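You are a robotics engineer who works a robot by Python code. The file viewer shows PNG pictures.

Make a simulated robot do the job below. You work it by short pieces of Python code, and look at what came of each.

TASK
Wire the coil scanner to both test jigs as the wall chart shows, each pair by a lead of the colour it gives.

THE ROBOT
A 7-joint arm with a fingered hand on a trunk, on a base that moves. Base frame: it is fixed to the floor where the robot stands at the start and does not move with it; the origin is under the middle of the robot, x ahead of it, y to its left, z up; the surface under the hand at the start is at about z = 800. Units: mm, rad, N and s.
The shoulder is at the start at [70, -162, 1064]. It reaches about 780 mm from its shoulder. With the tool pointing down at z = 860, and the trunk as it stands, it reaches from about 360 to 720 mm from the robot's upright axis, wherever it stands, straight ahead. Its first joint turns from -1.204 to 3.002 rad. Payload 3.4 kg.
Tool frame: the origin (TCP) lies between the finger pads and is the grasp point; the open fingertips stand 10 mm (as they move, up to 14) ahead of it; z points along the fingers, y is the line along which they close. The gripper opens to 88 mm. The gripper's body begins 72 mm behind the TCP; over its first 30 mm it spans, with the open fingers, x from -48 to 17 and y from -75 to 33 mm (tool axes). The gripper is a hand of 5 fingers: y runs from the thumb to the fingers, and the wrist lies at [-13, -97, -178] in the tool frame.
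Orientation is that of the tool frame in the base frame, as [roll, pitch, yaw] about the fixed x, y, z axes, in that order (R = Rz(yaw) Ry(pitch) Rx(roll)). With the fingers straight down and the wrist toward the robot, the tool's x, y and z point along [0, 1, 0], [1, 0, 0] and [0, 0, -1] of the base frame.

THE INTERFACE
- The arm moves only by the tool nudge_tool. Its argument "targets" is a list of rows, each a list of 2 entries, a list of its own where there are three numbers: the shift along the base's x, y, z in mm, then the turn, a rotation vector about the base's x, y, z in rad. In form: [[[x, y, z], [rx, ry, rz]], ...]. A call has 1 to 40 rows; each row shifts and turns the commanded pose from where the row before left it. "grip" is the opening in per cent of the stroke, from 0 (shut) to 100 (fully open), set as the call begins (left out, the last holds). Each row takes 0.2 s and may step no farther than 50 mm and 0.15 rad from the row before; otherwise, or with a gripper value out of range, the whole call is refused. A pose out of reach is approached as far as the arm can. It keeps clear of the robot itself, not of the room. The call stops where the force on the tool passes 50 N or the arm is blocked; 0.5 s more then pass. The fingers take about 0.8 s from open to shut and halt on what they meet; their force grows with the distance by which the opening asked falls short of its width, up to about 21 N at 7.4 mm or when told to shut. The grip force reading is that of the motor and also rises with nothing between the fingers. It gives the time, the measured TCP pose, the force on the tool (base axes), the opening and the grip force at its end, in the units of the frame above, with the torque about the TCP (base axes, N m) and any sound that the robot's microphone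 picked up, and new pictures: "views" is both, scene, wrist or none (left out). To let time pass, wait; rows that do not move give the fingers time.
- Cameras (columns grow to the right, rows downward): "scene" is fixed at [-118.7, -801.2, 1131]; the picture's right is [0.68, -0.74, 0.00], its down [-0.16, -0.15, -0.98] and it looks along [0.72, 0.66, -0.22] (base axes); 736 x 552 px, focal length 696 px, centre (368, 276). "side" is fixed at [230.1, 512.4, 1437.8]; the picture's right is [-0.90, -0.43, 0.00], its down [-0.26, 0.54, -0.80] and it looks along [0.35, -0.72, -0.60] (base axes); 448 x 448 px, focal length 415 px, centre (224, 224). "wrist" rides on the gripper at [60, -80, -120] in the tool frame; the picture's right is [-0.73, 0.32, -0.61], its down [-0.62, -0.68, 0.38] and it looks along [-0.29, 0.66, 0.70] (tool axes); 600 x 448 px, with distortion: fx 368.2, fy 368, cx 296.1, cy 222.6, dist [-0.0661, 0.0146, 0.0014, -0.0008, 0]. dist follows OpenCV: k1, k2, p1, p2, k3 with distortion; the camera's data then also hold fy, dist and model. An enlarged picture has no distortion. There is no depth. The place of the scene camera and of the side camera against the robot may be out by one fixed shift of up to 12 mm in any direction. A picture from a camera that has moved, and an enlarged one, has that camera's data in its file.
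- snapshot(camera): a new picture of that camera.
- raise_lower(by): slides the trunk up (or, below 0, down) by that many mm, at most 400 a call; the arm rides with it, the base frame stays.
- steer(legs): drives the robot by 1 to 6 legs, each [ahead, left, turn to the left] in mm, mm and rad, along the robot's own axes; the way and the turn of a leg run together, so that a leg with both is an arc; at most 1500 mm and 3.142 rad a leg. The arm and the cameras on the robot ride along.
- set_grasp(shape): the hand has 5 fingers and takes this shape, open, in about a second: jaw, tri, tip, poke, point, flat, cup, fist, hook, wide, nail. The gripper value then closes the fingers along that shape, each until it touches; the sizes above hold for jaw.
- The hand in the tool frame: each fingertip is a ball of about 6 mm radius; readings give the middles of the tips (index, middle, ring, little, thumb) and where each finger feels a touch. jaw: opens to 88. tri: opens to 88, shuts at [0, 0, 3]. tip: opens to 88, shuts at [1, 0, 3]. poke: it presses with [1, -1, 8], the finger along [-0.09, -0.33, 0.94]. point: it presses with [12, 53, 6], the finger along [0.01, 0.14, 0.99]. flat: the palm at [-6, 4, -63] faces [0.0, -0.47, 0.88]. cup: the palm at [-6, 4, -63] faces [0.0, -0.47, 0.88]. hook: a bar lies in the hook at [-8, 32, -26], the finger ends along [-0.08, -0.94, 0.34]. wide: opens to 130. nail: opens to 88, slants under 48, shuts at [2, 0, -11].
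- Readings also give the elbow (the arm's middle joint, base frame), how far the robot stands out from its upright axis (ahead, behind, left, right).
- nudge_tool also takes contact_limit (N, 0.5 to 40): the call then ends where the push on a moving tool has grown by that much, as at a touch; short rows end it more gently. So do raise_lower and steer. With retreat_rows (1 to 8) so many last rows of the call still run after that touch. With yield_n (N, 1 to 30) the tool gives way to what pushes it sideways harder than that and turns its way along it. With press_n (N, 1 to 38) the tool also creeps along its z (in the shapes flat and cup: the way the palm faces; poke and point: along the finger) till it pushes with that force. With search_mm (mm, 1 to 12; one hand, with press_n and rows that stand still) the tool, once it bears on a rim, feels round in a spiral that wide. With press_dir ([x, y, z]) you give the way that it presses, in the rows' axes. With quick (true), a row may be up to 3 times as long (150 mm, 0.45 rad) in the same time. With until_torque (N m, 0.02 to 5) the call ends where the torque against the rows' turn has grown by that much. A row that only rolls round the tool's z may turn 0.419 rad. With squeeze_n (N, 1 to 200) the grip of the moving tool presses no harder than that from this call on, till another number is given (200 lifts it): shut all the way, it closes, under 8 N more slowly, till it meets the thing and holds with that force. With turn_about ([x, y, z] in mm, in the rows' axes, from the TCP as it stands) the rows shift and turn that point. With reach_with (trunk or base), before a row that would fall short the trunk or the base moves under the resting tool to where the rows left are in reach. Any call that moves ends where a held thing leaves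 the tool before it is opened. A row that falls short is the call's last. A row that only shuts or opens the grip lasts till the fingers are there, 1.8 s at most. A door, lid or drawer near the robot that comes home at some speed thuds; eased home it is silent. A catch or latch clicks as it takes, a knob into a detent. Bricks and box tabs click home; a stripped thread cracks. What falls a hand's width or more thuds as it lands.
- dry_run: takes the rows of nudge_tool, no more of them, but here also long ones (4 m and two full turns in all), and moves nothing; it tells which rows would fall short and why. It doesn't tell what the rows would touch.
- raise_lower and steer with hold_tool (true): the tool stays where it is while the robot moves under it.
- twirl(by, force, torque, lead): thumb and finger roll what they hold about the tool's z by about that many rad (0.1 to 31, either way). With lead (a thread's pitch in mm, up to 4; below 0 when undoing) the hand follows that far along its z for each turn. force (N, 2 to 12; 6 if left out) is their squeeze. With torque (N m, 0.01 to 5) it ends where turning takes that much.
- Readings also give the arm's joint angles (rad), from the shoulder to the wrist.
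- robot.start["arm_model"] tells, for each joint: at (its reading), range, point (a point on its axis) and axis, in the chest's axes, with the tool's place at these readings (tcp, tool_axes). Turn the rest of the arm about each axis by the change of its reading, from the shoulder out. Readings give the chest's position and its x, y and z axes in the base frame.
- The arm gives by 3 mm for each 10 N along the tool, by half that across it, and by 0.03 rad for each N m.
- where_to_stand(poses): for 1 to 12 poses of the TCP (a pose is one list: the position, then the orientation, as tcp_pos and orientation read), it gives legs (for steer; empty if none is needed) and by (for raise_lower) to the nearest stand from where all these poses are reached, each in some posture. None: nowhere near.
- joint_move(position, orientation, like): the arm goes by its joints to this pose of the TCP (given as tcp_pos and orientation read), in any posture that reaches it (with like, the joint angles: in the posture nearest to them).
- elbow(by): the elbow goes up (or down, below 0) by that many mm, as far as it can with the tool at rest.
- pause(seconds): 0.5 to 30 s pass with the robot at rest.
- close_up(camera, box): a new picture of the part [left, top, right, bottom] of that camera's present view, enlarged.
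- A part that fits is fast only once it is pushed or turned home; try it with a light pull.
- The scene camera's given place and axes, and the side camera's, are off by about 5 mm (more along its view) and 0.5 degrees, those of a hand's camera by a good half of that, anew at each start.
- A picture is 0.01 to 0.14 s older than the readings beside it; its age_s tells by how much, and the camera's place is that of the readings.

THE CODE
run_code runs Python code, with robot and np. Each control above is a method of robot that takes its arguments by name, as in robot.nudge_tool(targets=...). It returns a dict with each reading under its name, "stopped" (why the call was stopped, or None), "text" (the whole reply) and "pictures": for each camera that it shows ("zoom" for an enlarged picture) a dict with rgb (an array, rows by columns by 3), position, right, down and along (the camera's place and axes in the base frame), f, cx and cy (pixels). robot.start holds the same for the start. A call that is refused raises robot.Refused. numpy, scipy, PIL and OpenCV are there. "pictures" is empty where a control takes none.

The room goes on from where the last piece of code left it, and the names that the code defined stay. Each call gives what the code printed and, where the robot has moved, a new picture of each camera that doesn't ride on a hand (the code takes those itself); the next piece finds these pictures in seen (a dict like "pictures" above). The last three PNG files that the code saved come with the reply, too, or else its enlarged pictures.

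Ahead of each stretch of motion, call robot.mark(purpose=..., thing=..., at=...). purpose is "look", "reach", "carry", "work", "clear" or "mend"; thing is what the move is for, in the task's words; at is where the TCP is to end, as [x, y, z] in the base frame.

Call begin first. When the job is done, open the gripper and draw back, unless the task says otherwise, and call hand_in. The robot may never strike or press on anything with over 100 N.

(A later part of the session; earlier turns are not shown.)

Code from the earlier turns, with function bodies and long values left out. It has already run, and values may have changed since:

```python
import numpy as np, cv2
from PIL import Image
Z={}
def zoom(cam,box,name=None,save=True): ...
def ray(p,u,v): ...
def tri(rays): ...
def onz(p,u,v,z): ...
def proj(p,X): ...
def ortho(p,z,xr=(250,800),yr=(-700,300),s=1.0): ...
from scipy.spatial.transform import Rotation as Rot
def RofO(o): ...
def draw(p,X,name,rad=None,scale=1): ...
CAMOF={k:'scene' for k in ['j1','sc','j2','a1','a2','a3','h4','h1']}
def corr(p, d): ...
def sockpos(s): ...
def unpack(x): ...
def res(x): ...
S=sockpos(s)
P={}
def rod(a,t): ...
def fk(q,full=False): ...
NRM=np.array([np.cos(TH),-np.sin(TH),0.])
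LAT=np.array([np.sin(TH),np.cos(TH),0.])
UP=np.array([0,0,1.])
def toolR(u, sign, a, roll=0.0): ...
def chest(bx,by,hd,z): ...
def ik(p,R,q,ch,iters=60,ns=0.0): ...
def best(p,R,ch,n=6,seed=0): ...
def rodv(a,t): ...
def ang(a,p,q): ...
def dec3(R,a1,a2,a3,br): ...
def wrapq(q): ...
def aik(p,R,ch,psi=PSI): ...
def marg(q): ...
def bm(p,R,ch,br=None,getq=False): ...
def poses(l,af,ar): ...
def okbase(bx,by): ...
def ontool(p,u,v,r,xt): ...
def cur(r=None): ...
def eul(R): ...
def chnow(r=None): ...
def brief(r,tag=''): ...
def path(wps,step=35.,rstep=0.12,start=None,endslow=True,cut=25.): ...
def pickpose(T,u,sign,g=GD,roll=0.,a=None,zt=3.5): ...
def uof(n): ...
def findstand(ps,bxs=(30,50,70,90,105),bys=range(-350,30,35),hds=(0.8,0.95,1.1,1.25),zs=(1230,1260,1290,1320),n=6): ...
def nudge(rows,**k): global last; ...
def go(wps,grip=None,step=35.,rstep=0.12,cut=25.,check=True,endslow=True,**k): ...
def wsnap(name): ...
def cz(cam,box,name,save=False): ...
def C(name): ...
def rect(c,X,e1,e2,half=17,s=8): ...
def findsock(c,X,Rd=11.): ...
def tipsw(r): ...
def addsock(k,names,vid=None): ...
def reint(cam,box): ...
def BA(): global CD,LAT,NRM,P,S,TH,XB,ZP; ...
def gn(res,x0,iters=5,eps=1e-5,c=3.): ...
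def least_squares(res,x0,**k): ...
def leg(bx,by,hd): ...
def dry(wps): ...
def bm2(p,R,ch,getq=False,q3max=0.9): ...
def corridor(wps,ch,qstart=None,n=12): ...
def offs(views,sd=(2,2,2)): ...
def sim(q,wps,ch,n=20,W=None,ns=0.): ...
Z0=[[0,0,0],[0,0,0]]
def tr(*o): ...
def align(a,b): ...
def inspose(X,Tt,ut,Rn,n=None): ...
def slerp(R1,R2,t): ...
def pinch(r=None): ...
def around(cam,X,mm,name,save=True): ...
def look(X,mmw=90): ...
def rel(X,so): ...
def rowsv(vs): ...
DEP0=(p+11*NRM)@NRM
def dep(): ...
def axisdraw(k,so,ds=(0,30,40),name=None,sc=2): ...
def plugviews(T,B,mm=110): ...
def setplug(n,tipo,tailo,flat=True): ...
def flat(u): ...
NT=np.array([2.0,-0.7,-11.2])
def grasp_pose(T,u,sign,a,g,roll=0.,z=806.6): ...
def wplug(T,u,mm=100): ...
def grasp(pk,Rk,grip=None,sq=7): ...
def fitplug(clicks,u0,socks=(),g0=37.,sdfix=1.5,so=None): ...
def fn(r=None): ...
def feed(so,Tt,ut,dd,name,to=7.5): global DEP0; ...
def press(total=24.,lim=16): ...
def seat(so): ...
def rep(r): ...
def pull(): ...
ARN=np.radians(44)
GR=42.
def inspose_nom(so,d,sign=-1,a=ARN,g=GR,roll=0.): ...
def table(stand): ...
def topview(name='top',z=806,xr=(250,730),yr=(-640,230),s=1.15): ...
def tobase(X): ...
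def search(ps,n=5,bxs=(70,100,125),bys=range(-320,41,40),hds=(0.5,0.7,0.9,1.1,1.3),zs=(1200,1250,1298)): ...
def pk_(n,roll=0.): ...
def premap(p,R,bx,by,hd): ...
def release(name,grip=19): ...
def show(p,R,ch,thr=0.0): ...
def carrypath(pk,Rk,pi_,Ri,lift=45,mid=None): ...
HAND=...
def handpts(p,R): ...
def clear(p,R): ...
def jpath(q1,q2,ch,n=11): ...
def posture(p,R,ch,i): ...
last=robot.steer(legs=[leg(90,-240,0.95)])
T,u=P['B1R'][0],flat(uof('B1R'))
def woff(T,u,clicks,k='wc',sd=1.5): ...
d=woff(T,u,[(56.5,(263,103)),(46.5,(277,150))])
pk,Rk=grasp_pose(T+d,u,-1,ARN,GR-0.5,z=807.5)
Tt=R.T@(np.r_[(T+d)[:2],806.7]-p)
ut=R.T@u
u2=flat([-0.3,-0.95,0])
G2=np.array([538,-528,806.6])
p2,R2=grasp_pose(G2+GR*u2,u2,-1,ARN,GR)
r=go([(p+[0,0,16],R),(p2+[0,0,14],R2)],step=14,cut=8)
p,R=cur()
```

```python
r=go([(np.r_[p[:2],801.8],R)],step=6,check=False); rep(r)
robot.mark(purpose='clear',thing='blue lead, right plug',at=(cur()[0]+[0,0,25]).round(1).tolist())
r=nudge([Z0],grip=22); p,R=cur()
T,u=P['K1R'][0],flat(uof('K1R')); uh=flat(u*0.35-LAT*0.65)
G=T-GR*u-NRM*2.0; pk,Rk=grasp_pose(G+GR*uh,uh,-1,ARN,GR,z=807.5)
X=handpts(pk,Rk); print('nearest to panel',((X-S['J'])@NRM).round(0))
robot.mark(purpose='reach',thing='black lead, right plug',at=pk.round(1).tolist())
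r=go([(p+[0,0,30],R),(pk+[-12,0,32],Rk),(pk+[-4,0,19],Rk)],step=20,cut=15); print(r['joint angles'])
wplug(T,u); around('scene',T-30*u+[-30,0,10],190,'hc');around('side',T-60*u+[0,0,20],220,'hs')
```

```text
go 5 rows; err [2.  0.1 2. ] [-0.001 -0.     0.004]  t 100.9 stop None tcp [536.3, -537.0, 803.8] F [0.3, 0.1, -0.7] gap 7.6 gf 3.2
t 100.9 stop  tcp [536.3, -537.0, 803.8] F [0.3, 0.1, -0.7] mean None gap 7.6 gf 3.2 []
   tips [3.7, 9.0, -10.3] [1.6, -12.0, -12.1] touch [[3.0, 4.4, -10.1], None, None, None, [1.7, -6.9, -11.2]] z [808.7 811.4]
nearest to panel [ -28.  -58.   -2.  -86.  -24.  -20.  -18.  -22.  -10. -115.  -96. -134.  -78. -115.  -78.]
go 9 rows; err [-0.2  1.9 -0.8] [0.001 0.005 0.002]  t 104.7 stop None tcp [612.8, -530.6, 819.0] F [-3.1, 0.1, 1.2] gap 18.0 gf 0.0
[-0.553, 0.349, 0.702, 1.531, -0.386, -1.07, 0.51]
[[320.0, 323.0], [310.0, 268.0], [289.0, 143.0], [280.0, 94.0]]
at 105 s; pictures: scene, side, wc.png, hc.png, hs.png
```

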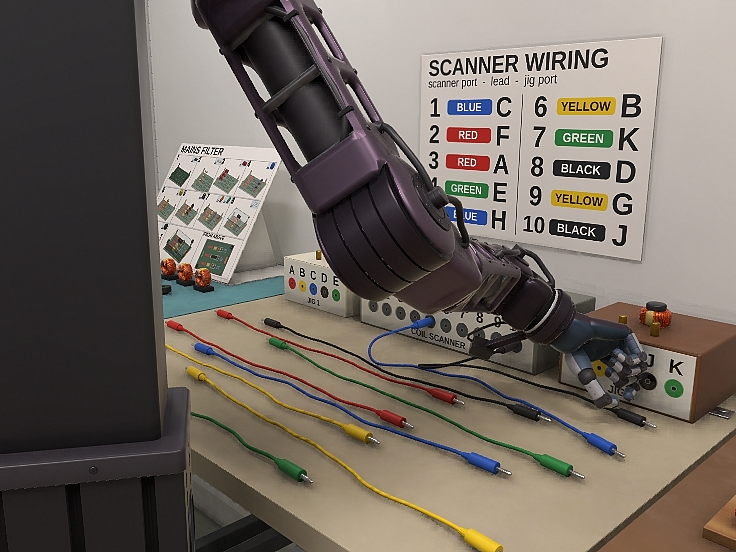

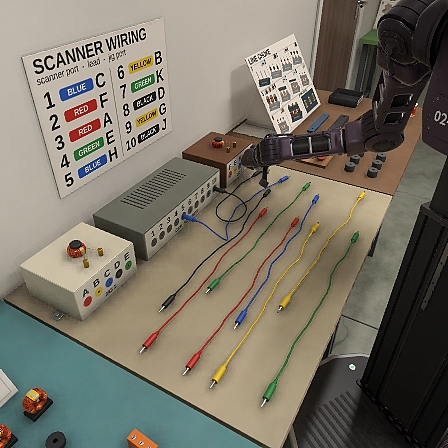

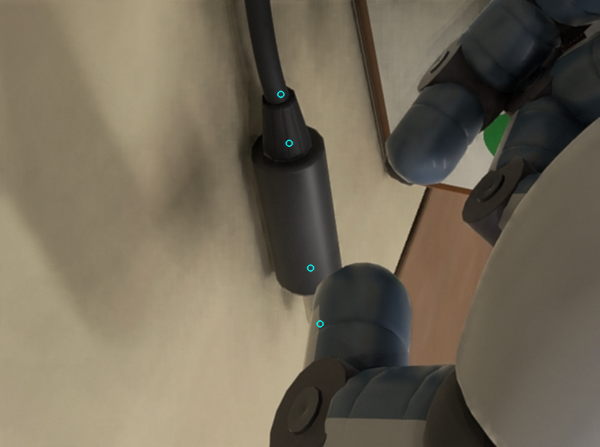

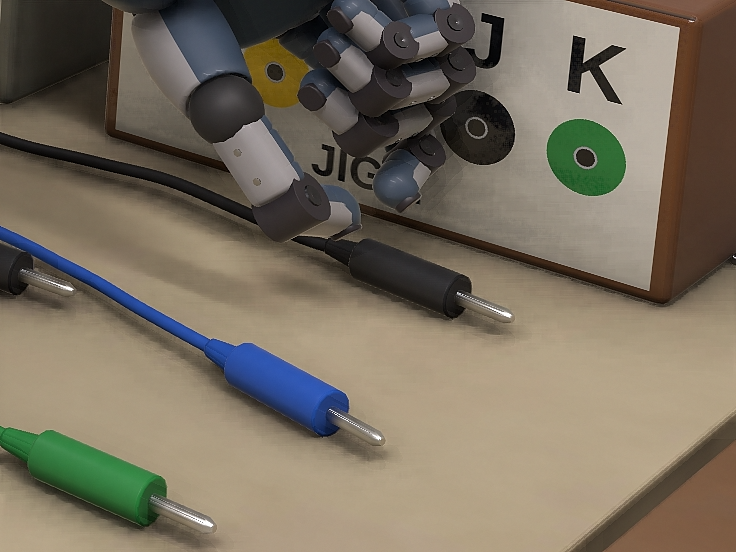

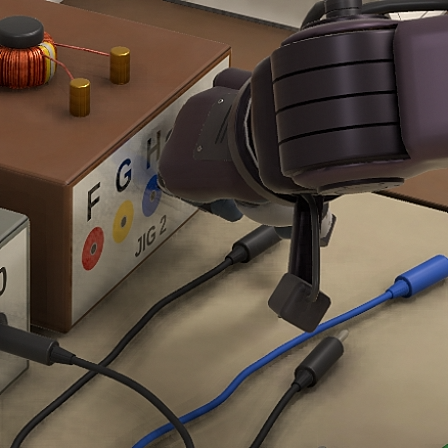

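```python
print(last['text']); p,R=cur(); print(((handpts(p,R)-S['J'])@NRM).round(0))
t=last.get('touch')
if t:
    for x in t:
        if x: print(rel(p+R@np.array(x),'J'))
wsnap('w')
```

```text
time: 104.7
tcp_pos: [612.8, -530.6, 819.0]
orientation: [-3.135, 0.768, 1.453]
wrist_force: [-3.1, 0.1, 1.2]
ft_torque: [0.02, -0.11, 0.1]
finger_gap: 18.0
gripper_force: 0.0
shape: nail
fingertips: [[2.2, 13.7, -10.4], [-6.7, -3.1, -39.6], [-20.4, -6.1, -46.7], [-31.1, -7.1, -52.2], [2.6, -15.9, -11.7]]
touch: [[3.1, 46.1, -32.9], -, -, -, -]
joint angles: [-0.553, 0.349, 0.702, 1.531, -0.386, -1.07, 0.51]
elbow: [288.2, -449.3, 1045.9]
joints allow a turn about the tool's z of: [1.745, -2.269]
trunk travel left (down, up): [-784.0, 156.0]
robot x, y, heading: [90.5, -237.9, 0.951]
stands out: [261.0, 261.0, 261.0, 631.0]
chest position: [92.0, -239.8, 1297.2]
chest axes: [[0.5787, 0.8155, 0.0012], [-0.8155, 0.5787, 0.0015], [0.0005, -0.0019, 1.0]]
[ -32.  -62.   -7.  -90.  -28.  -24.  -22.  -26.  -14. -120. -101. -139.  -82. -120.  -82.]
[ 0.09 21.47  3.99]
at 105 s; pictures: w.png
```

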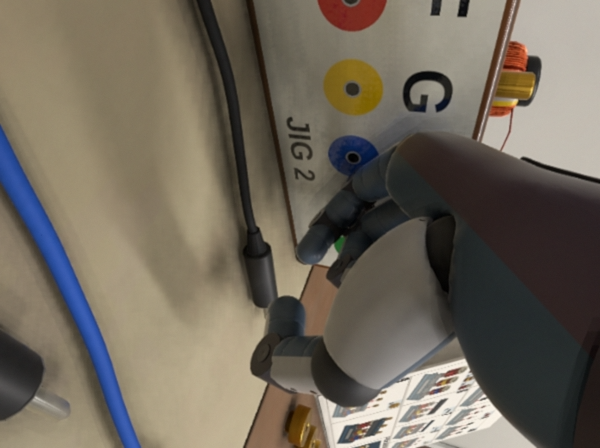

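```python
HAND[2]=[4,48,-33]
d=woff(T,u,[(56.5,(279,96)),(46.5,(288,147))])
Gp=T+d-(GR-0.5)*u; print(Gp,p+R@NT)
u1=flat([0.0,-1,0]); pa,Ra=grasp_pose(Gp-NRM*5.5+GR*u1,u1,-1,ARN,GR,roll=0.13,z=811.5)
pb,Rb=grasp_pose(Gp-NRM*11+GR*uh,uh,-1,ARN,GR,roll=0.03,z=809.5)
for p_,R_ in ((p,R),(pa,Ra),(pb,Rb)): print(((handpts(p_,R_)-S['J'])@NRM).round(1)[:3], (p_+R_@[1.5,16.3,-9.7]).round(1),(p_+R_@[1.1,-15.7,-11.4]).round(1))
r=go([(pa+[0,0,12],Ra),(pa,Ra),(pb,Rb)],step=6,rstep=0.07,cut=3,contact_limit=5); rep(r)
p,R=cur();around('wrist',p+R@NT,90,'wc'); around('scene',T-30*u+[0,0,10],150,'hc')
```

```text
woff [-0.8 -0.4  0.1] [ 0.1  0.4 -0.1 -0.6 -0.5 -0.2  0.1]
[ 618.591 -524.245  806.504] [ 613.262 -521.368  825.67 ]
[-32.2 -62.2   2. ] [ 630.  -524.8  824.9] [ 598.3 -520.   826.5]
[-31.1 -60.8  -2.4] [ 630.1 -525.3  813. ] [ 598.1 -524.4  810.3]
[-37.6 -67.5  -4. ] [ 624.3 -527.   809.3] [ 592.7 -522.2  809.8]
go 9 rows; err [ 1.8 -0.7  1.3] [ 0.002 -0.    -0.002]  t 107.0 stop None tcp [609.2, -533.5, 804.2] F [1.3, -1.4, 1.1] gap 19.9 gf 0.0
t 107.0 stop  tcp [609.2, -533.5, 804.2] F [1.3, -1.4, 1.1] mean None gap 19.9 gf 0.0 []
   tips [2.2, 16.7, -10.7] [2.6, -15.9, -11.7] touch [[4.0, 11.7, -9.2], None, None, None, None] z [810.9 810.3]
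at 107 s; pictures: scene, side, wc.png, hc.png
```

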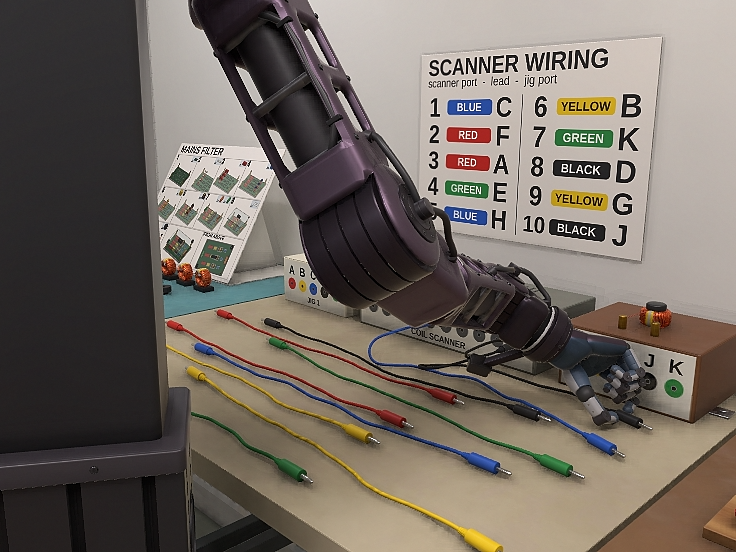

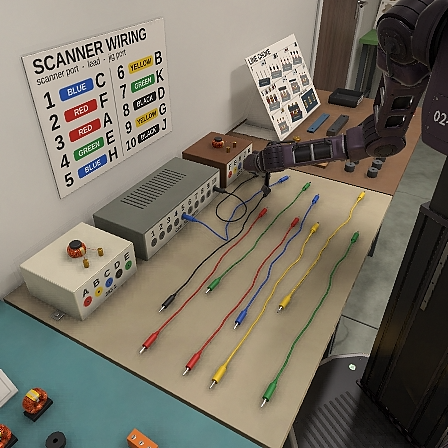

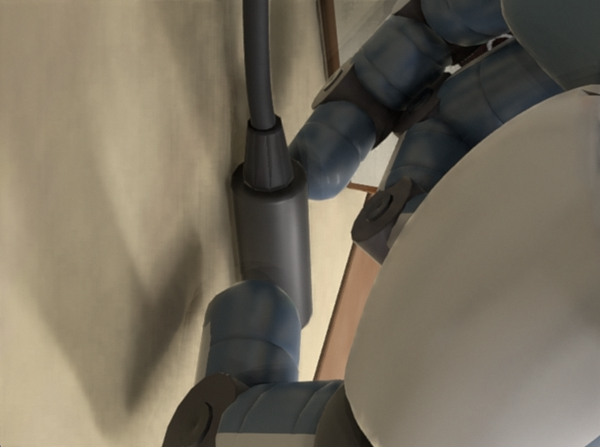

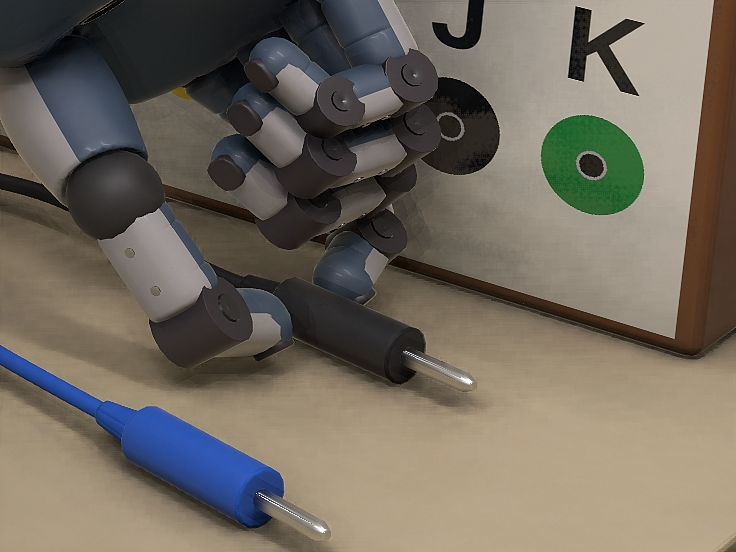

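```python
T=onz(C('hc'),476,386,806.4); F_=onz(C('hc'),404,357,806.4); Bw=onz(C('wc'),269,180,806.5); print(T,F_,Bw,np.linalg.norm(T-Bw))
u=flat(T-Bw); Gn=p+R@NT; print('g',46.5-(Gn-Bw)@u,'lateral',(Gn-Bw)@np.cross(UP,u),np.degrees(np.arctan2(u[1],u[0])))
def close(sq=7):
    r=nudge([[[0,0,-2],[0,0,0]],Z0,Z0],press_n=3,press_dir=[0,0,-1]); rep(r)
    if not (r.get('touch') and (r['touch'][0] or r['touch'][4])) or max(tipsw(r)[[0,4],2])>809.6:
        r=nudge([Z0,Z0],press_n=3,press_dir=[0,0,-1]); rep(r)
    if max(tipsw(r)[[0,4],2])>810.5: print('TIPS HIGH'); return False
    r=nudge([Z0,Z0,Z0],grip=0,squeeze_n=sq,press_n=3,press_dir=[0,0,-1]); rep(r)
    ok=bool(r.get('touch') and r['touch'][0] and r['touch'][4]) and 5<r['finger_gap']<12
    print('grasp ok',ok); return ok
ok=close()
p,R=cur();around('wrist',p+R@NT,90,'wc'); around('scene',T-30*u+[0,0,10],150,'hc')
```

```text
[ 602.149 -562.712  806.4  ] [ 605.783 -546.996  806.4  ] [ 611.31  -516.426  806.5  ] 47.184265493954264
g 38.46559092326667 lateral -0.29137067548031215 -101.19528422917479
t 108.0 stop  tcp [607.8, -533.7, 800.4] F [-0.3, 0.0, 2.7] mean [-0.17, -0.38, 1.7] gap 19.2 gf 0.0 []
   tips [1.6, 14.3, -10.2] [0.6, -15.6, -12.1] touch [None, None, None, None, [6.1, -11.6, -6.0]] z [807.1 808.2]
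t 109.5 stop  tcp [608.3, -533.8, 800.5] F [1.1, -0.9, 4.1] mean [1.01, -0.48, 3.09] gap 8.7 gf 7.0 []
   tips [3.0, 9.4, -11.5] [2.0, -12.3, -12.1] touch [[3.6, 4.9, -8.6], None, None, None, [0.6, -7.4, -8.2]] z [807.  807.4]
grasp ok True
at 110 s; pictures: scene, side, wc.png, hc.png
```

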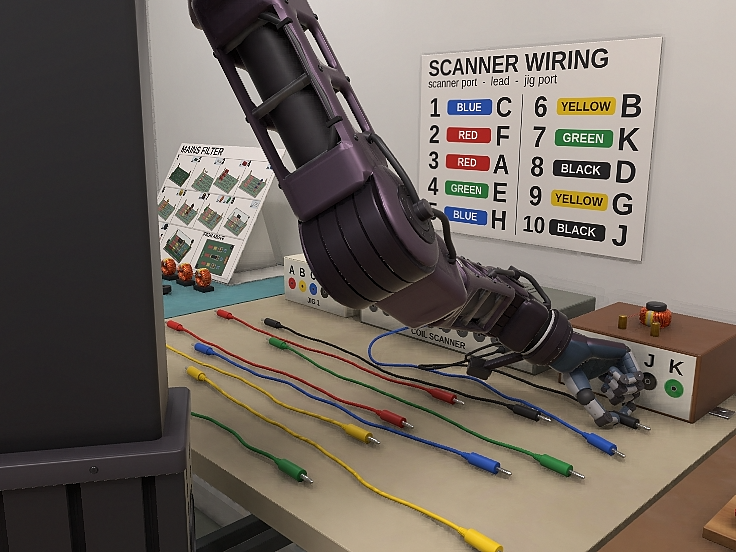

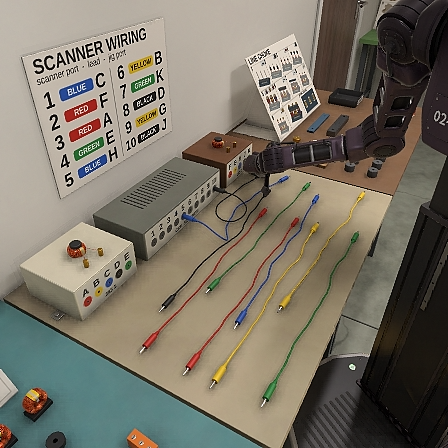

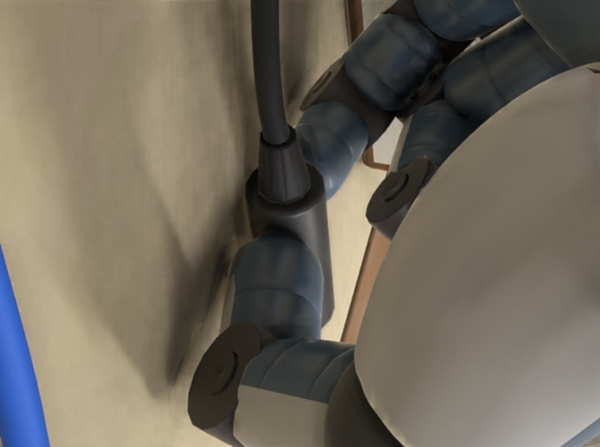

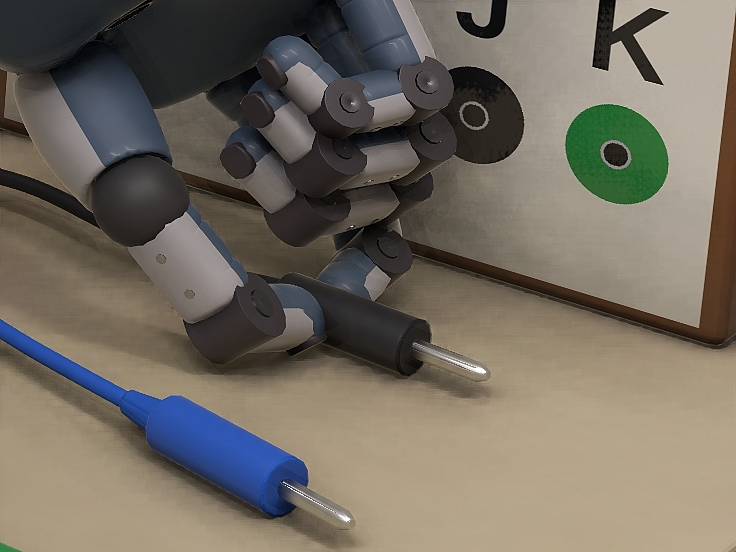

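```python
UR=np.array([-np.cos(ARN),0,np.sin(ARN)])
def pinch(r=None):
    r=r or last; f=np.array(r['fingertips'])[[0,4]].mean(0); return f+[0.3,0.2,0.9]
Tt,ut,dd=fitplug([('hc',0,(490,375)),('hc',16,(414,348)),('wc',56.5,(277,137)),('wc',46.5,(286,191))],UR); print(R@ut,p+R@Tt+dd)
pi_,Ri=inspose(S['J']-9*NRM,Tt,ut,toolR(NRM,-1,ARN))
w=[(p+[-4,0,28],R),(np.array([592,-535,845.]),slerp(R,Ri,0.55)),(pi_-NRM*18+[0,0,6],Ri),(pi_,Ri)]
rows,ps=path(w,step=26,cut=20); print(len(rows),robot.dry_run(targets=rows+rowsv([NRM*15]*2))['text'],min(clear(*x) for x in ps))
qs=sim(last['joint angles'],w,chnow());print(qs[::10].round(2),marg(qs).min())
```

```text
tip [-25.8  -5.   14.8] axis [-0.747 -0.081  0.66 ] g 38.6 off [-0.4  0.2 -0.3] res [-1.1 -0.5  1.2  0.5  0.4  1.3 -0.3 -1.6]
[-0.208 -0.977  0.04 ] [ 599.055 -561.443  807.266]
19 every row is in reach
fingertips at the last pose, as now bent (base frame): [[642.0, -520.0, 836.0], [628.0, -533.0, 867.0], [635.0, -536.0, 880.0], [638.0, -537.0, 891.0], [643.0, -541.0, 837.0]] 4.007783131883897
[[-0.52  0.31  0.7   1.46 -0.48 -0.98  0.58]
 [-0.55  0.31  0.72  1.53 -0.45 -1.02  0.55]
 [-0.58  0.31  0.73  1.59 -0.41 -1.06  0.52]
 [-0.87  0.33  0.68  1.67 -0.32 -0.63  0.45]
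 [-1.08  0.39  0.67  1.58 -0.36 -0.08  0.42]
 [-1.08  0.48  0.69  1.34 -0.43  0.4   0.33]
 [-0.99  0.63  0.65  0.99 -0.48  0.89  0.17]
 [-0.96  0.66  0.63  0.94 -0.48  0.91  0.16]
 [-0.91  0.68  0.62  0.87 -0.48  0.94  0.16]] 0.06389786615846682
at 110 s; pictures: scene, side
```

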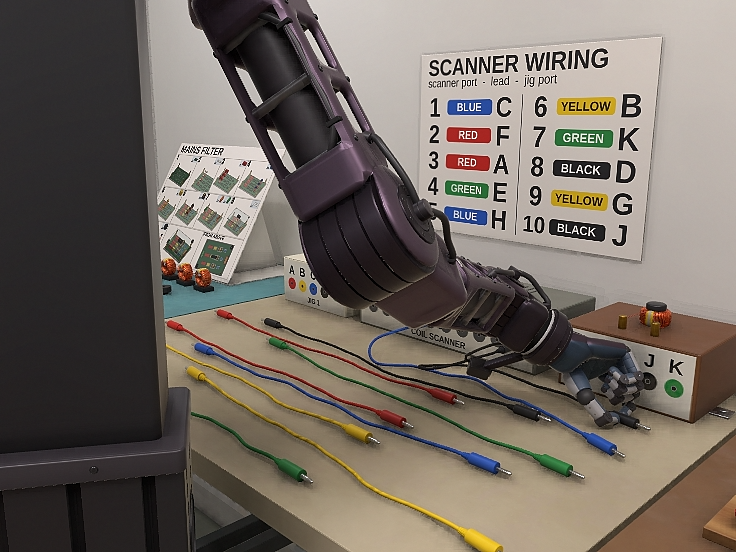

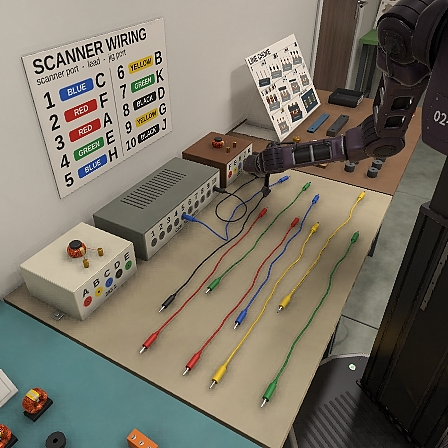

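```python
robot.mark(purpose='carry',thing='black lead to jig port J',at=(pi_+25*NRM).round(1).tolist())
r=go(w,step=26,cut=20); rep(r); print(r['joint angles'])
def look(so,mmw=110):
    p,R=cur(); X=S[so]-22*NRM
    around('wrist',X,mmw,'wc');around('scene',X,110,'hc');around('side',X,150,'hs')
    Xs=[p+R@(Tt-s_*ut) for s_ in (0,16,46.5,56.5)]
    for k in ('wc','hc','hs'): print(k,'pred tip/front/rear/tail',proj(C(k),Xs).round(0).tolist(),'socket',proj(C(k),S[so]).round(0).tolist())
look('J')
```

```text
go 19 rows; err [ 0.9  0.4 -0.2] [ 0.005 -0.004  0.001]  t 113.8 stop None tcp [623.0, -527.2, 830.1] F [-0.1, -0.5, 0.6] gap 7.1 gf 3.2
t 113.8 stop  tcp [623.0, -527.2, 830.1] F [-0.1, -0.5, 0.6] mean None gap 7.1 gf 3.2 []
   tips [2.9, 8.8, -10.1] [2.0, -12.3, -12.1] touch [[3.5, 3.7, -9.9], None, None, None, [0.3, -6.7, -9.3]] z [835.8 837.7]
[-0.918, 0.682, 0.607, 0.876, -0.463, 0.932, 0.147]
wc pred tip/front/rear/tail [[307.0, 259.0], [299.0, 210.0], [281.0, 96.0], [273.0, 52.0]] socket [[310.0, 284.0]]
hc pred tip/front/rear/tail [[404.0, 260.0], [363.0, 284.0], [281.0, 331.0], [253.0, 347.0]] socket [[428.0, 249.0]]
hs pred tip/front/rear/tail [[199.0, 221.0], [230.0, 229.0], [289.0, 245.0], [309.0, 250.0]] socket [[185.0, 216.0]]
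at 114 s; pictures: scene, side, wc.png, hc.png, hs.png
```

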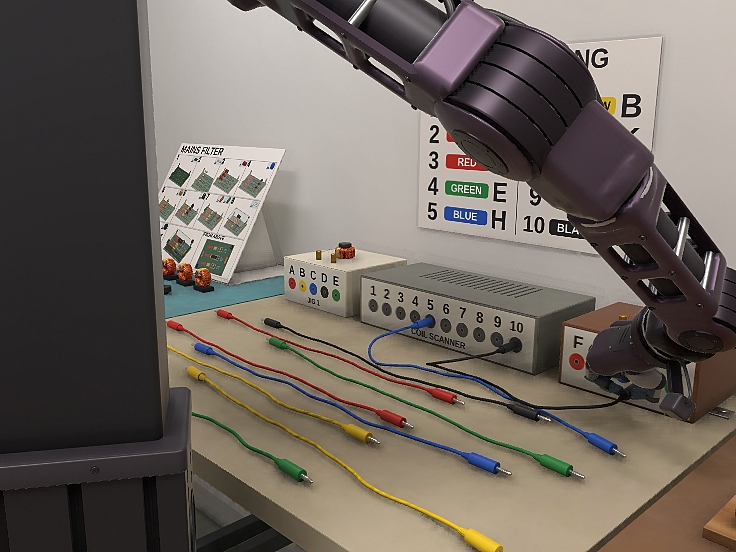

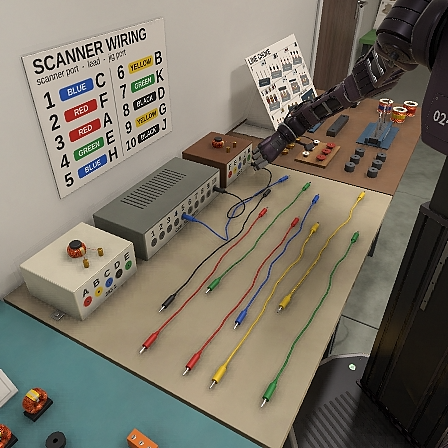

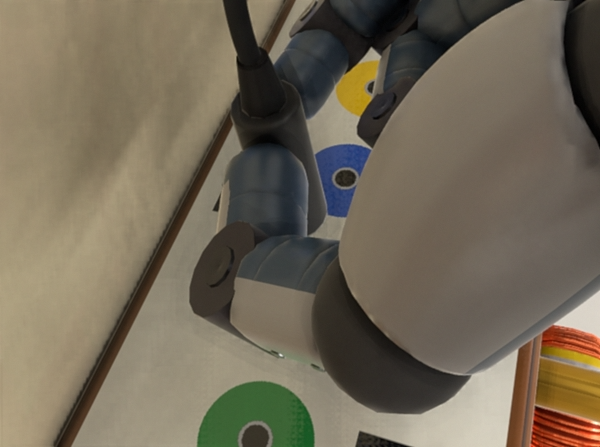

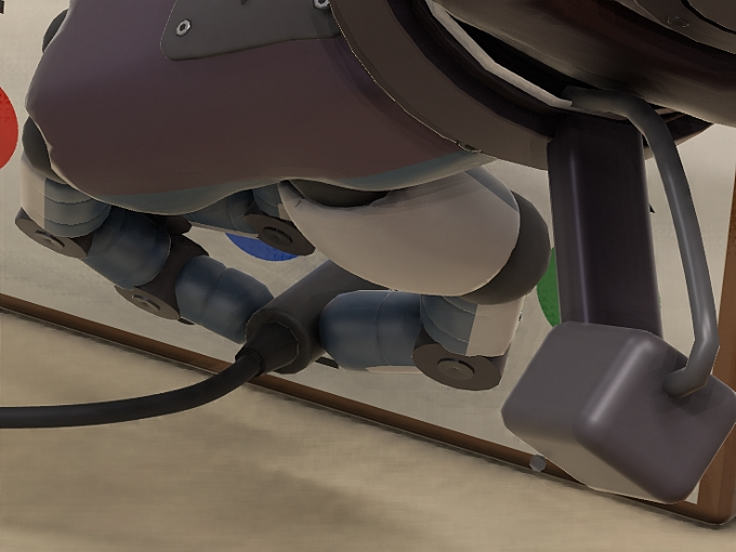

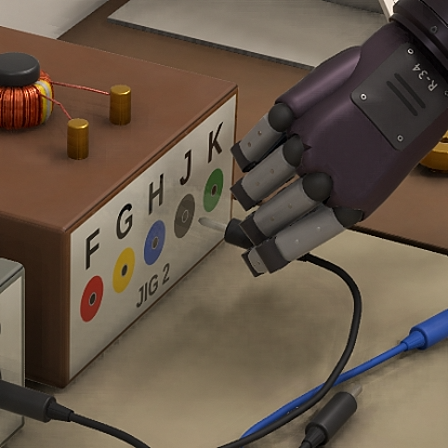

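```python
Tt,ut,dd=fitplug([('hs',0,(199,219)),('hs',56.5,(306,256)),('hc',56.5,(247,359)),('hc',46.5,(277,341)),('wc',56.5,(252,59)),('wc',46.5,(267,106))],ut,[('wc','H',(346.5,177.5)),('wc','K',(256,439))],so='J')
def overlay(ks=('wc','hc','hs'),name='ov'):
    p,R=cur(); out=[]
    for k in ks:
        c=C(k); o=0 if CAMOF[k]=='wrist' else dd; Tw=p+R@Tt+o; uw=R@ut
        e1=np.cross(uw,UP);e1/=np.linalg.norm(e1);e2=np.cross(uw,e1); a=np.linspace(0,2*np.pi,24,endpoint=False)
        pts=[Tw[None]]+[Tw-s_*uw+r_*(np.cos(a)[:,None]*e1+np.sin(a)[:,None]*e2) for s_,r_ in ((16,6),(46.5,6),(56.5,2.6))]
        uv=proj(c,np.vstack(pts)); ctr=proj(c,Tw-28*uw)[0]; half=max(np.abs(uv-ctr).max()*1.35,70); sc=220/half
        M_=np.array([[sc,0,220-sc*(ctr[0]-0.5)],[0,sc,220-sc*(ctr[1]-0.5)]]); im=cv2.warpAffine(c['rgb'],M_,(440,440),flags=cv2.INTER_CUBIC)
        im=np.ascontiguousarray(np.clip((im/255.)**0.7*255,0,255).astype(np.uint8))
        for q in (uv-ctr)*sc+220: cv2.circle(im,(int(round(q[0])),int(round(q[1]))),1,(0,255,255),-1)
        out.append(im)
    Image.fromarray(np.hstack(out)).save(name+'.png')
overlay()
```

```text
tip [-27.5  -6.6  15.1] axis [-0.793 -0.098  0.602] g 39.7 off [-0.8  1.5  0.4] res [-0.6 -0.6 -0.3  0.3  0.6  0.9  0.1 -0.4  1.8  0.  -0.4 -1.2 -0.2  1.3 -0.2 -0.2]
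tip rel. hole (in, left, up) [-7.42  0.51  1.19] sd [0.44 0.99 0.78] axis left/up -0.016 0.077 sd [0.015 0.021]
at 114 s; pictures: ov.png
```

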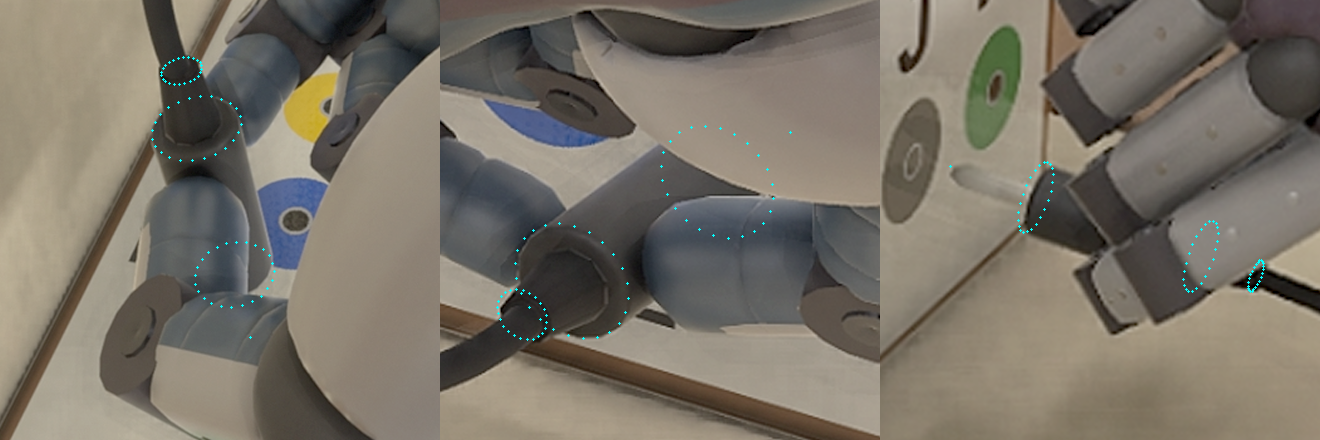

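```python
def steps(p,R,p1,R1,mm=4.,rad=0.06):
    rv=Rot.from_matrix(R1@R.T).as_rotvec(); k=int(max(1,np.ceil(np.linalg.norm(rv)/rad),np.ceil(np.linalg.norm(p1-p)/mm)))
    return [[((p1-p)/k).round(3).tolist(),(rv/k).round(5).tolist()]]*k
def tiltof(R): return np.arctan2(R[:,2]@NRM,-R[2,2]/max(1e-6,np.sqrt(1-R[2,1]**2)))
def feed(so,Tt,ut,dd,name,to=7.0,keep=0.05):
    global DEP0
    p,R=cur(); d0=rel(p+R@Tt+dd,so)[0]; uw=R@ut
    n=NRM+UP*np.clip(uw[2],0,keep); n/=np.linalg.norm(n); s0=min(-3.,d0+4)
    p1,R1=inspose(S[so]-dd+n*(s0-1.5)+NRM*1.5,Tt,ut,R,n)
    DEP0=(p1-NRM*s0)@NRM
    robot.mark(purpose='work',thing=name,at=(p1+NRM*(16-s0)).round(1).tolist())
    L=to-s0; k=int(np.ceil(L/2.6))
    r=nudge(steps(p,R,p1,R1,5)+rowsv([n*L/k]*k),contact_limit=2.5); rep(r); print('depth',dep()); return dep()
def settle(so,dd,tilt,fwd=1.0):
    """pinch onto the socket's axis, hand tilted about the pinch"""
    global DEP0
    p,R=cur(); Gt=Tt-((Tt-pinch())@ut)*ut; G=p+R@Gt; e=rel(G+dd,so); d=dep()
    R1=rod(LAT,-(tilt-tiltof(R)))@R
    if abs(tiltof(R1)-tilt)>0.03: R1=rod(LAT,(tilt-tiltof(R)))@R
    G1=G-e[1]*LAT-e[2]*UP+NRM*fwd; p1=G1-R1@Gt
    print('pinch rel',e,'tilt',np.degrees(tiltof(R)).round(1),'->',np.degrees(tiltof(R1)).round(1))
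    r=nudge(steps(p,R,p1,R1,3,0.05),contact_limit=5); rep(r)
    p2,R2=cur(); DEP0=p2@NRM-(d+(p2+R2@Gt-G)@NRM); print('depth',dep(),'pinch rel',rel(p2+R2@Gt+dd,so))
d=feed('J',Tt,ut,dd,'black lead into jig port J')
if d>3.5: settle('J',dd,np.radians(49))
seat('J'); p,R=cur(); around('wrist',p+R@NT,90,'wc')
```

```text
t 115.5 stop  tcp [635.3, -530.0, 829.7] F [-2.4, 0.3, -1.0] mean None gap 7.1 gf 3.3 []
   tips [2.9, 8.8, -10.1] [2.0, -12.3, -12.1] touch [[2.6, 5.3, -9.8], None, None, None, [2.2, -7.1, -8.4]] z [835.6 837.6]
depth 5.3
pinch rel [-34.36  -0.99  -2.03] tilt 39.9 -> 49.0
t 116.8 stop  tcp [637.7, -528.9, 832.8] F [-2.0, -0.5, -0.3] mean None gap 6.9 gf 3.5 []
   tips [2.9, 8.8, -10.1] [2.7, -12.0, -11.4] touch [[3.2, 4.3, -9.5], None, None, None, [1.2, -8.5, -7.4]] z [837.1 838.3]
depth 7.0 pinch rel [-32.61   0.3   -0.32]
at 117 s; pictures: scene, side, seat.png, wc.png
```

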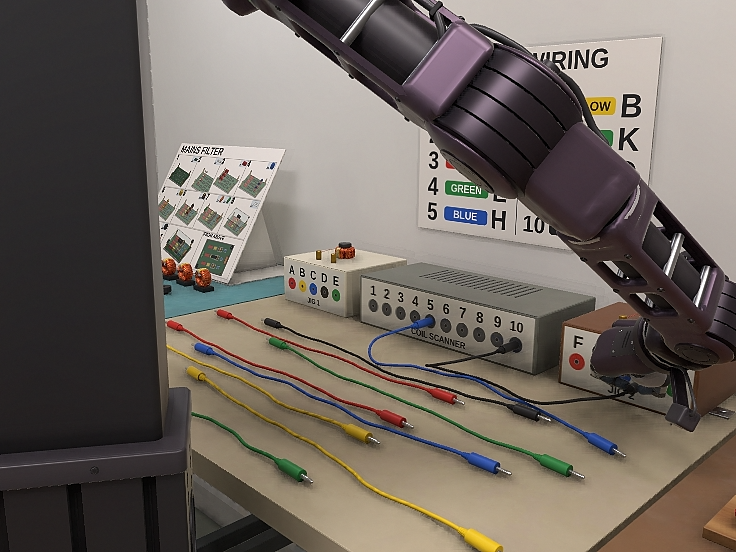

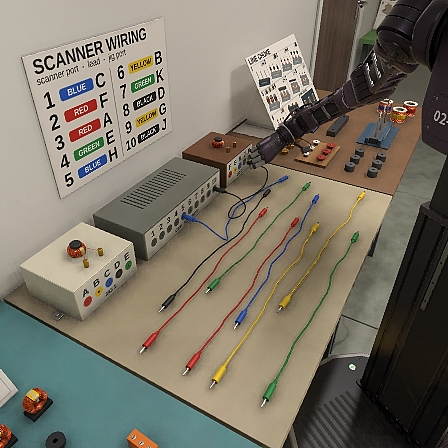

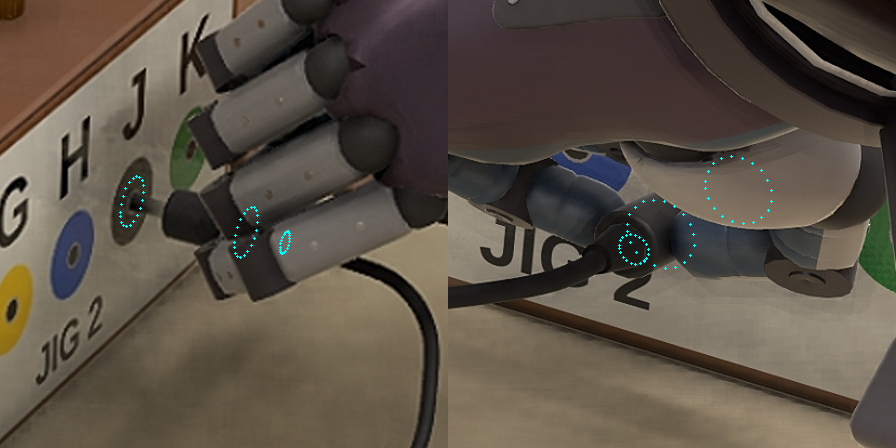

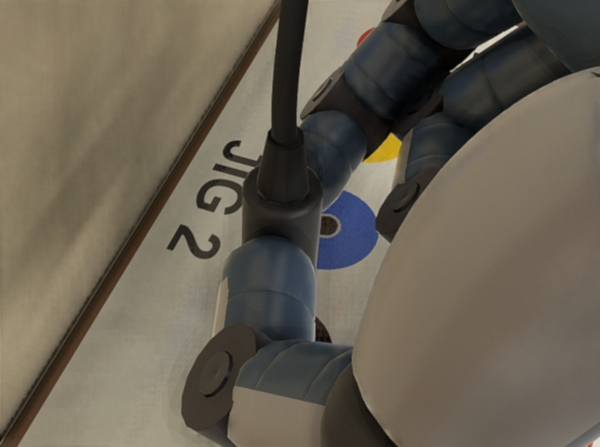

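```python
def heard(r): return any('heard' in l and 'snap' in l for l in r['text'].split('\n'))
def press(total=25.,lim=22,side=np.zeros(3)):
    d=dep(); L=total-d; n=int(np.ceil(L/4))
    r=nudge([Z0,Z0],grip=0,squeeze_n=20); rep(r)
    r=nudge(rowsv([(NRM*L+side)/n]*n),contact_limit=lim); rep(r); print('depth',dep(),'force',fn(),'SNAP' if heard(r) else 'no snap'); return heard(r)
ok=press(side=-0.8*UP); print(last['fingertips'])
seat('J'); p,R=cur(); around('wrist',p+R@NT,90,'wc')
```

```text
t 117.8 stop  tcp [637.8, -529.4, 832.8] F [-1.0, -1.7, -0.6] mean [-2.11, -0.95, -0.28] gap 6.2 gf 9.4 []
   tips [3.8, 7.4, -10.1] [2.7, -12.0, -11.4] touch [[4.4, 5.1, -8.5], None, None, None, [-0.2, -7.6, -6.7]] z [836.4 838.3]
t 119.5 stop  tcp [649.6, -530.6, 832.3] F [-10.6, 0.5, 1.8] mean None gap 5.7 gf 20.3 ['heard: snap']
   tips [3.3, 8.3, -10.4] [4.3, -12.5, -11.6] touch [[2.4, 4.2, -7.5], None, None, None, [1.4, -8.4, -5.1]] z [836.5 836.8]
depth 19.0 force -10.6 SNAP
[[3.3, 8.3, -10.4], [-6.8, -2.0, -49.0], [-20.8, -4.4, -55.1], [-31.5, -4.1, -58.4], [4.3, -12.5, -11.6]]
at 120 s; pictures: scene, side, seat.png, wc.png
```

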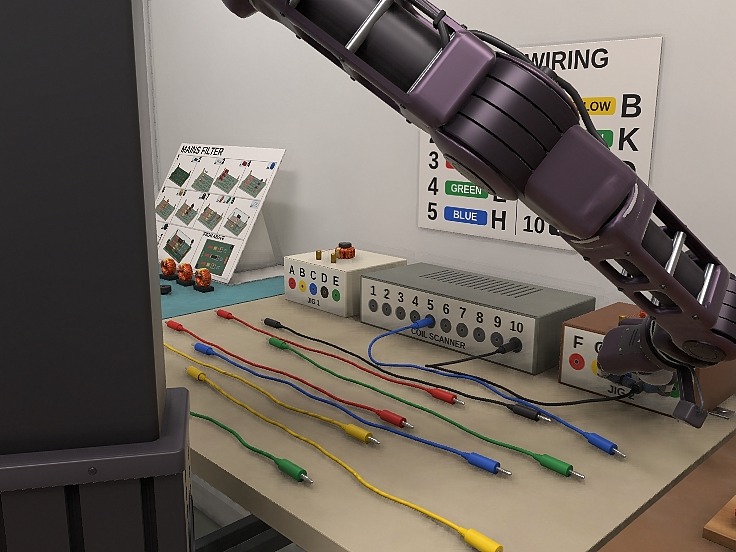

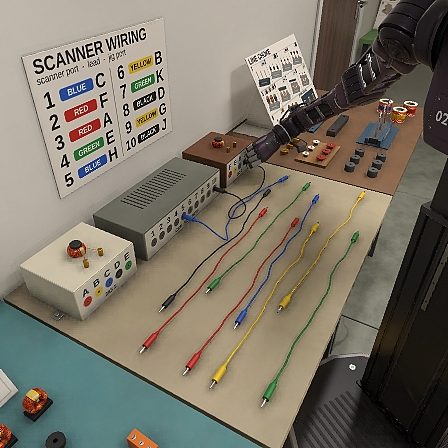

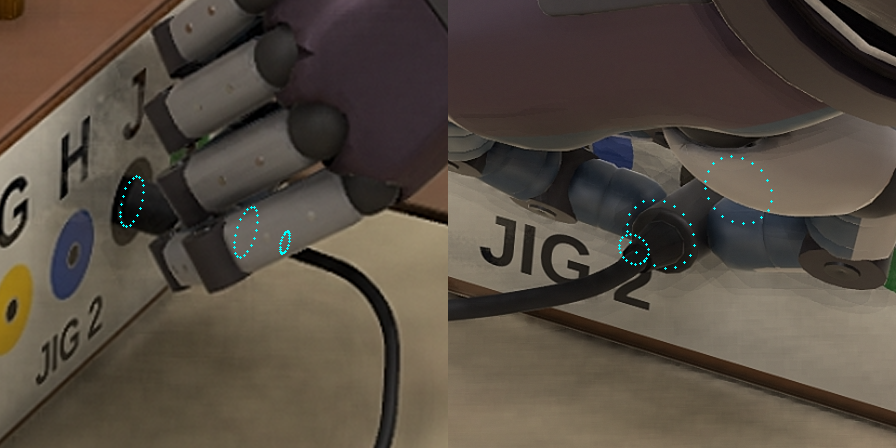

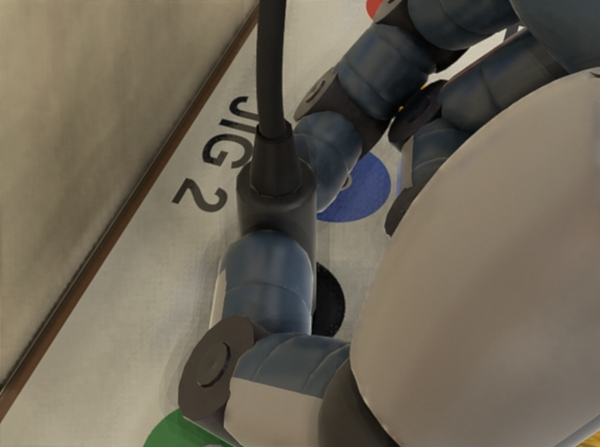

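```python
p,R=cur()
def tw(uvw,uvs):
    o,d=ray(C('wc'),*uvw); X,e=tri([(o+dd,d),ray(C('hc'),*uvs)]); return X,np.round(e,1)
for nm,a,b in (('thumb IP hub',(211,363),(507,324)),('idx DIP hub',(314,92),(249,263)),('idx PIP hub',(393,3),(158,209)),('tail',(273,130),(330,303)),('rear',(277,183),(358,288))):
    X,e=tw(a,b); print(nm,'rel',rel(X,'J'),e,'tool',(R.T@(X-dd-p)).round(1))
c=C('hc'); print('px/mm',c['f']/((S['J']-30*NRM-c['position'])@c['along']))
print('pinch',rel(p+R@pinch()+dd,'J'),np.degrees(tiltof(R)), R.T@NRM,R.T@LAT)
im=Z['hc']['rgb']; Image.fromarray(np.clip((im/255.)**0.65*255,0,255).astype(np.uint8)).save('hc.png')
```

```text
thumb IP hub rel [-14.45 -20.86  -4.13] [1.3 1.3] tool [  3.9 -23.4  -3.3]
idx DIP hub rel [-32.05  18.69  -1.28] [0.7 0.7] tool [ 10.3  17.7 -15.8]
idx PIP hub rel [-43.43  30.8    7.88] [1.1 1.1] tool [  9.9  30.7 -29.6]
tail rel [-39.94   0.18  -1.28] [0.9 0.9] tool [ 16.8   0.  -23. ]
rear rel [-29.79  -0.    -0.88] [0.5 0.5] tool [  9.9  -1.2 -15.6]
px/mm 5.804680727493677
pinch [-21.76   0.06  -0.1 ] 48.99978458151756 [-0.651 -0.098  0.753] [-0.073  0.995  0.066]
at 120 s; pictures: hc.png
```

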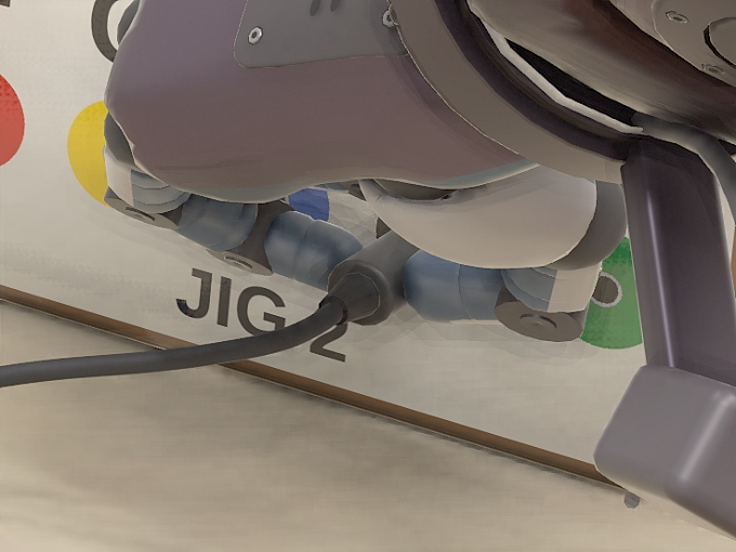

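```python
c=dict(C('hc'));c['position']=c['position']-dd
for nm,a,b in (('thumb IP hub',(211,363),(540,322)),('idx DIP hub',(314,92),(233,259)),('idx PIP hub',(393,3),(138,213))):
    X,e=tw(a,b); print(nm,'tri',rel(X,'J'),e,(R.T@(X-dd-p)).round(1))
    for xt in (9,11,13): 
        t1=ontool(C('wc'),*a,last,xt); print('   ',t1,ontool(c,*b,last,xt),'rel',rel(p+R@t1+dd,'J'))
```

```text
thumb IP hub tri [-28.79 -30.59   1.74] [0.7 0.7] [  9.5 -31.7 -18.6]
    [  9.  -30.2 -16.2] [  9.  -32.2 -18.9] rel [-26.77 -28.86   0.53]
    [ 11.  -32.2 -20.3] [ 11.  -33.8 -24.4] rel [-30.96 -31.27   1.73]
    [ 13.  -34.2 -24.4] [ 13.  -35.3 -29.9] rel [-35.16 -33.68   2.93]
idx DIP hub tri [-27.68  23.62  -2.94] [0.5 0.5] [  8.4  22.2 -11.1]
    [  9.   21.8 -11.4] [  9.   21.  -14.3] rel [-28.25  23.2   -3.24]
    [ 11.   17.7 -15.7] [ 11.   19.  -19.8] rel [-32.39  18.69  -1.89]
    [ 13.   13.6 -20. ] [ 13.   17.1 -25.4] rel [-36.53  14.18  -0.54]
idx PIP hub tri [-40.64  35.44   6.1 ] [0.1 0.1] [  9.1  35.1 -26. ]
    [  9.   35.6 -25.6] [  9.   35.  -26.1] rel [-40.3   35.99   5.88]
    [ 11.   30.9 -29.3] [ 11.   33.  -31.6] rel [-43.93  30.92   6.85]
    [ 13.   26.2 -33. ] [ 13.   30.9 -37. ] rel [-47.56  25.86   7.82]
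at 120 s; pictures: none, as the robot has not moved
```

```python
def pull(n=3.0):
    f=fn(); back=max(0,-f)/1.7
    r=nudge(rowsv([-NRM*back/3]*3))
    r=nudge([Z0]*4,press_n=n,press_dir=(-NRM).tolist()); rep(r); print('pull',round(float(np.array(r['wrist_force'])@NRM),1),'depth',dep())
pull(); seat('J')
P['B1R']=(G2+GR*u2,G2-14*u2)
plugviews(*P['B1R'],mm=130)
```

```text
t 121.8 stop  tcp [649.5, -529.5, 832.3] F [2.9, -2.7, 1.0] mean [1.76, -2.73, 1.16] gap 4.1 gf 20.3 []
   tips [3.3, 8.3, -10.4] [2.7, -11.9, -11.3] touch [[2.0, 3.6, -8.2], None, None, None, [-0.1, -8.0, -6.7]] z [836.5 837.8]
pull 3.1 depth 18.9
hc [[500.0, 343.0], [250.0, 217.0]]
hs [[262.0, 207.0], [189.0, 251.0]]
at 122 s; pictures: scene, side, seat.png, hc.png, hs.png
```

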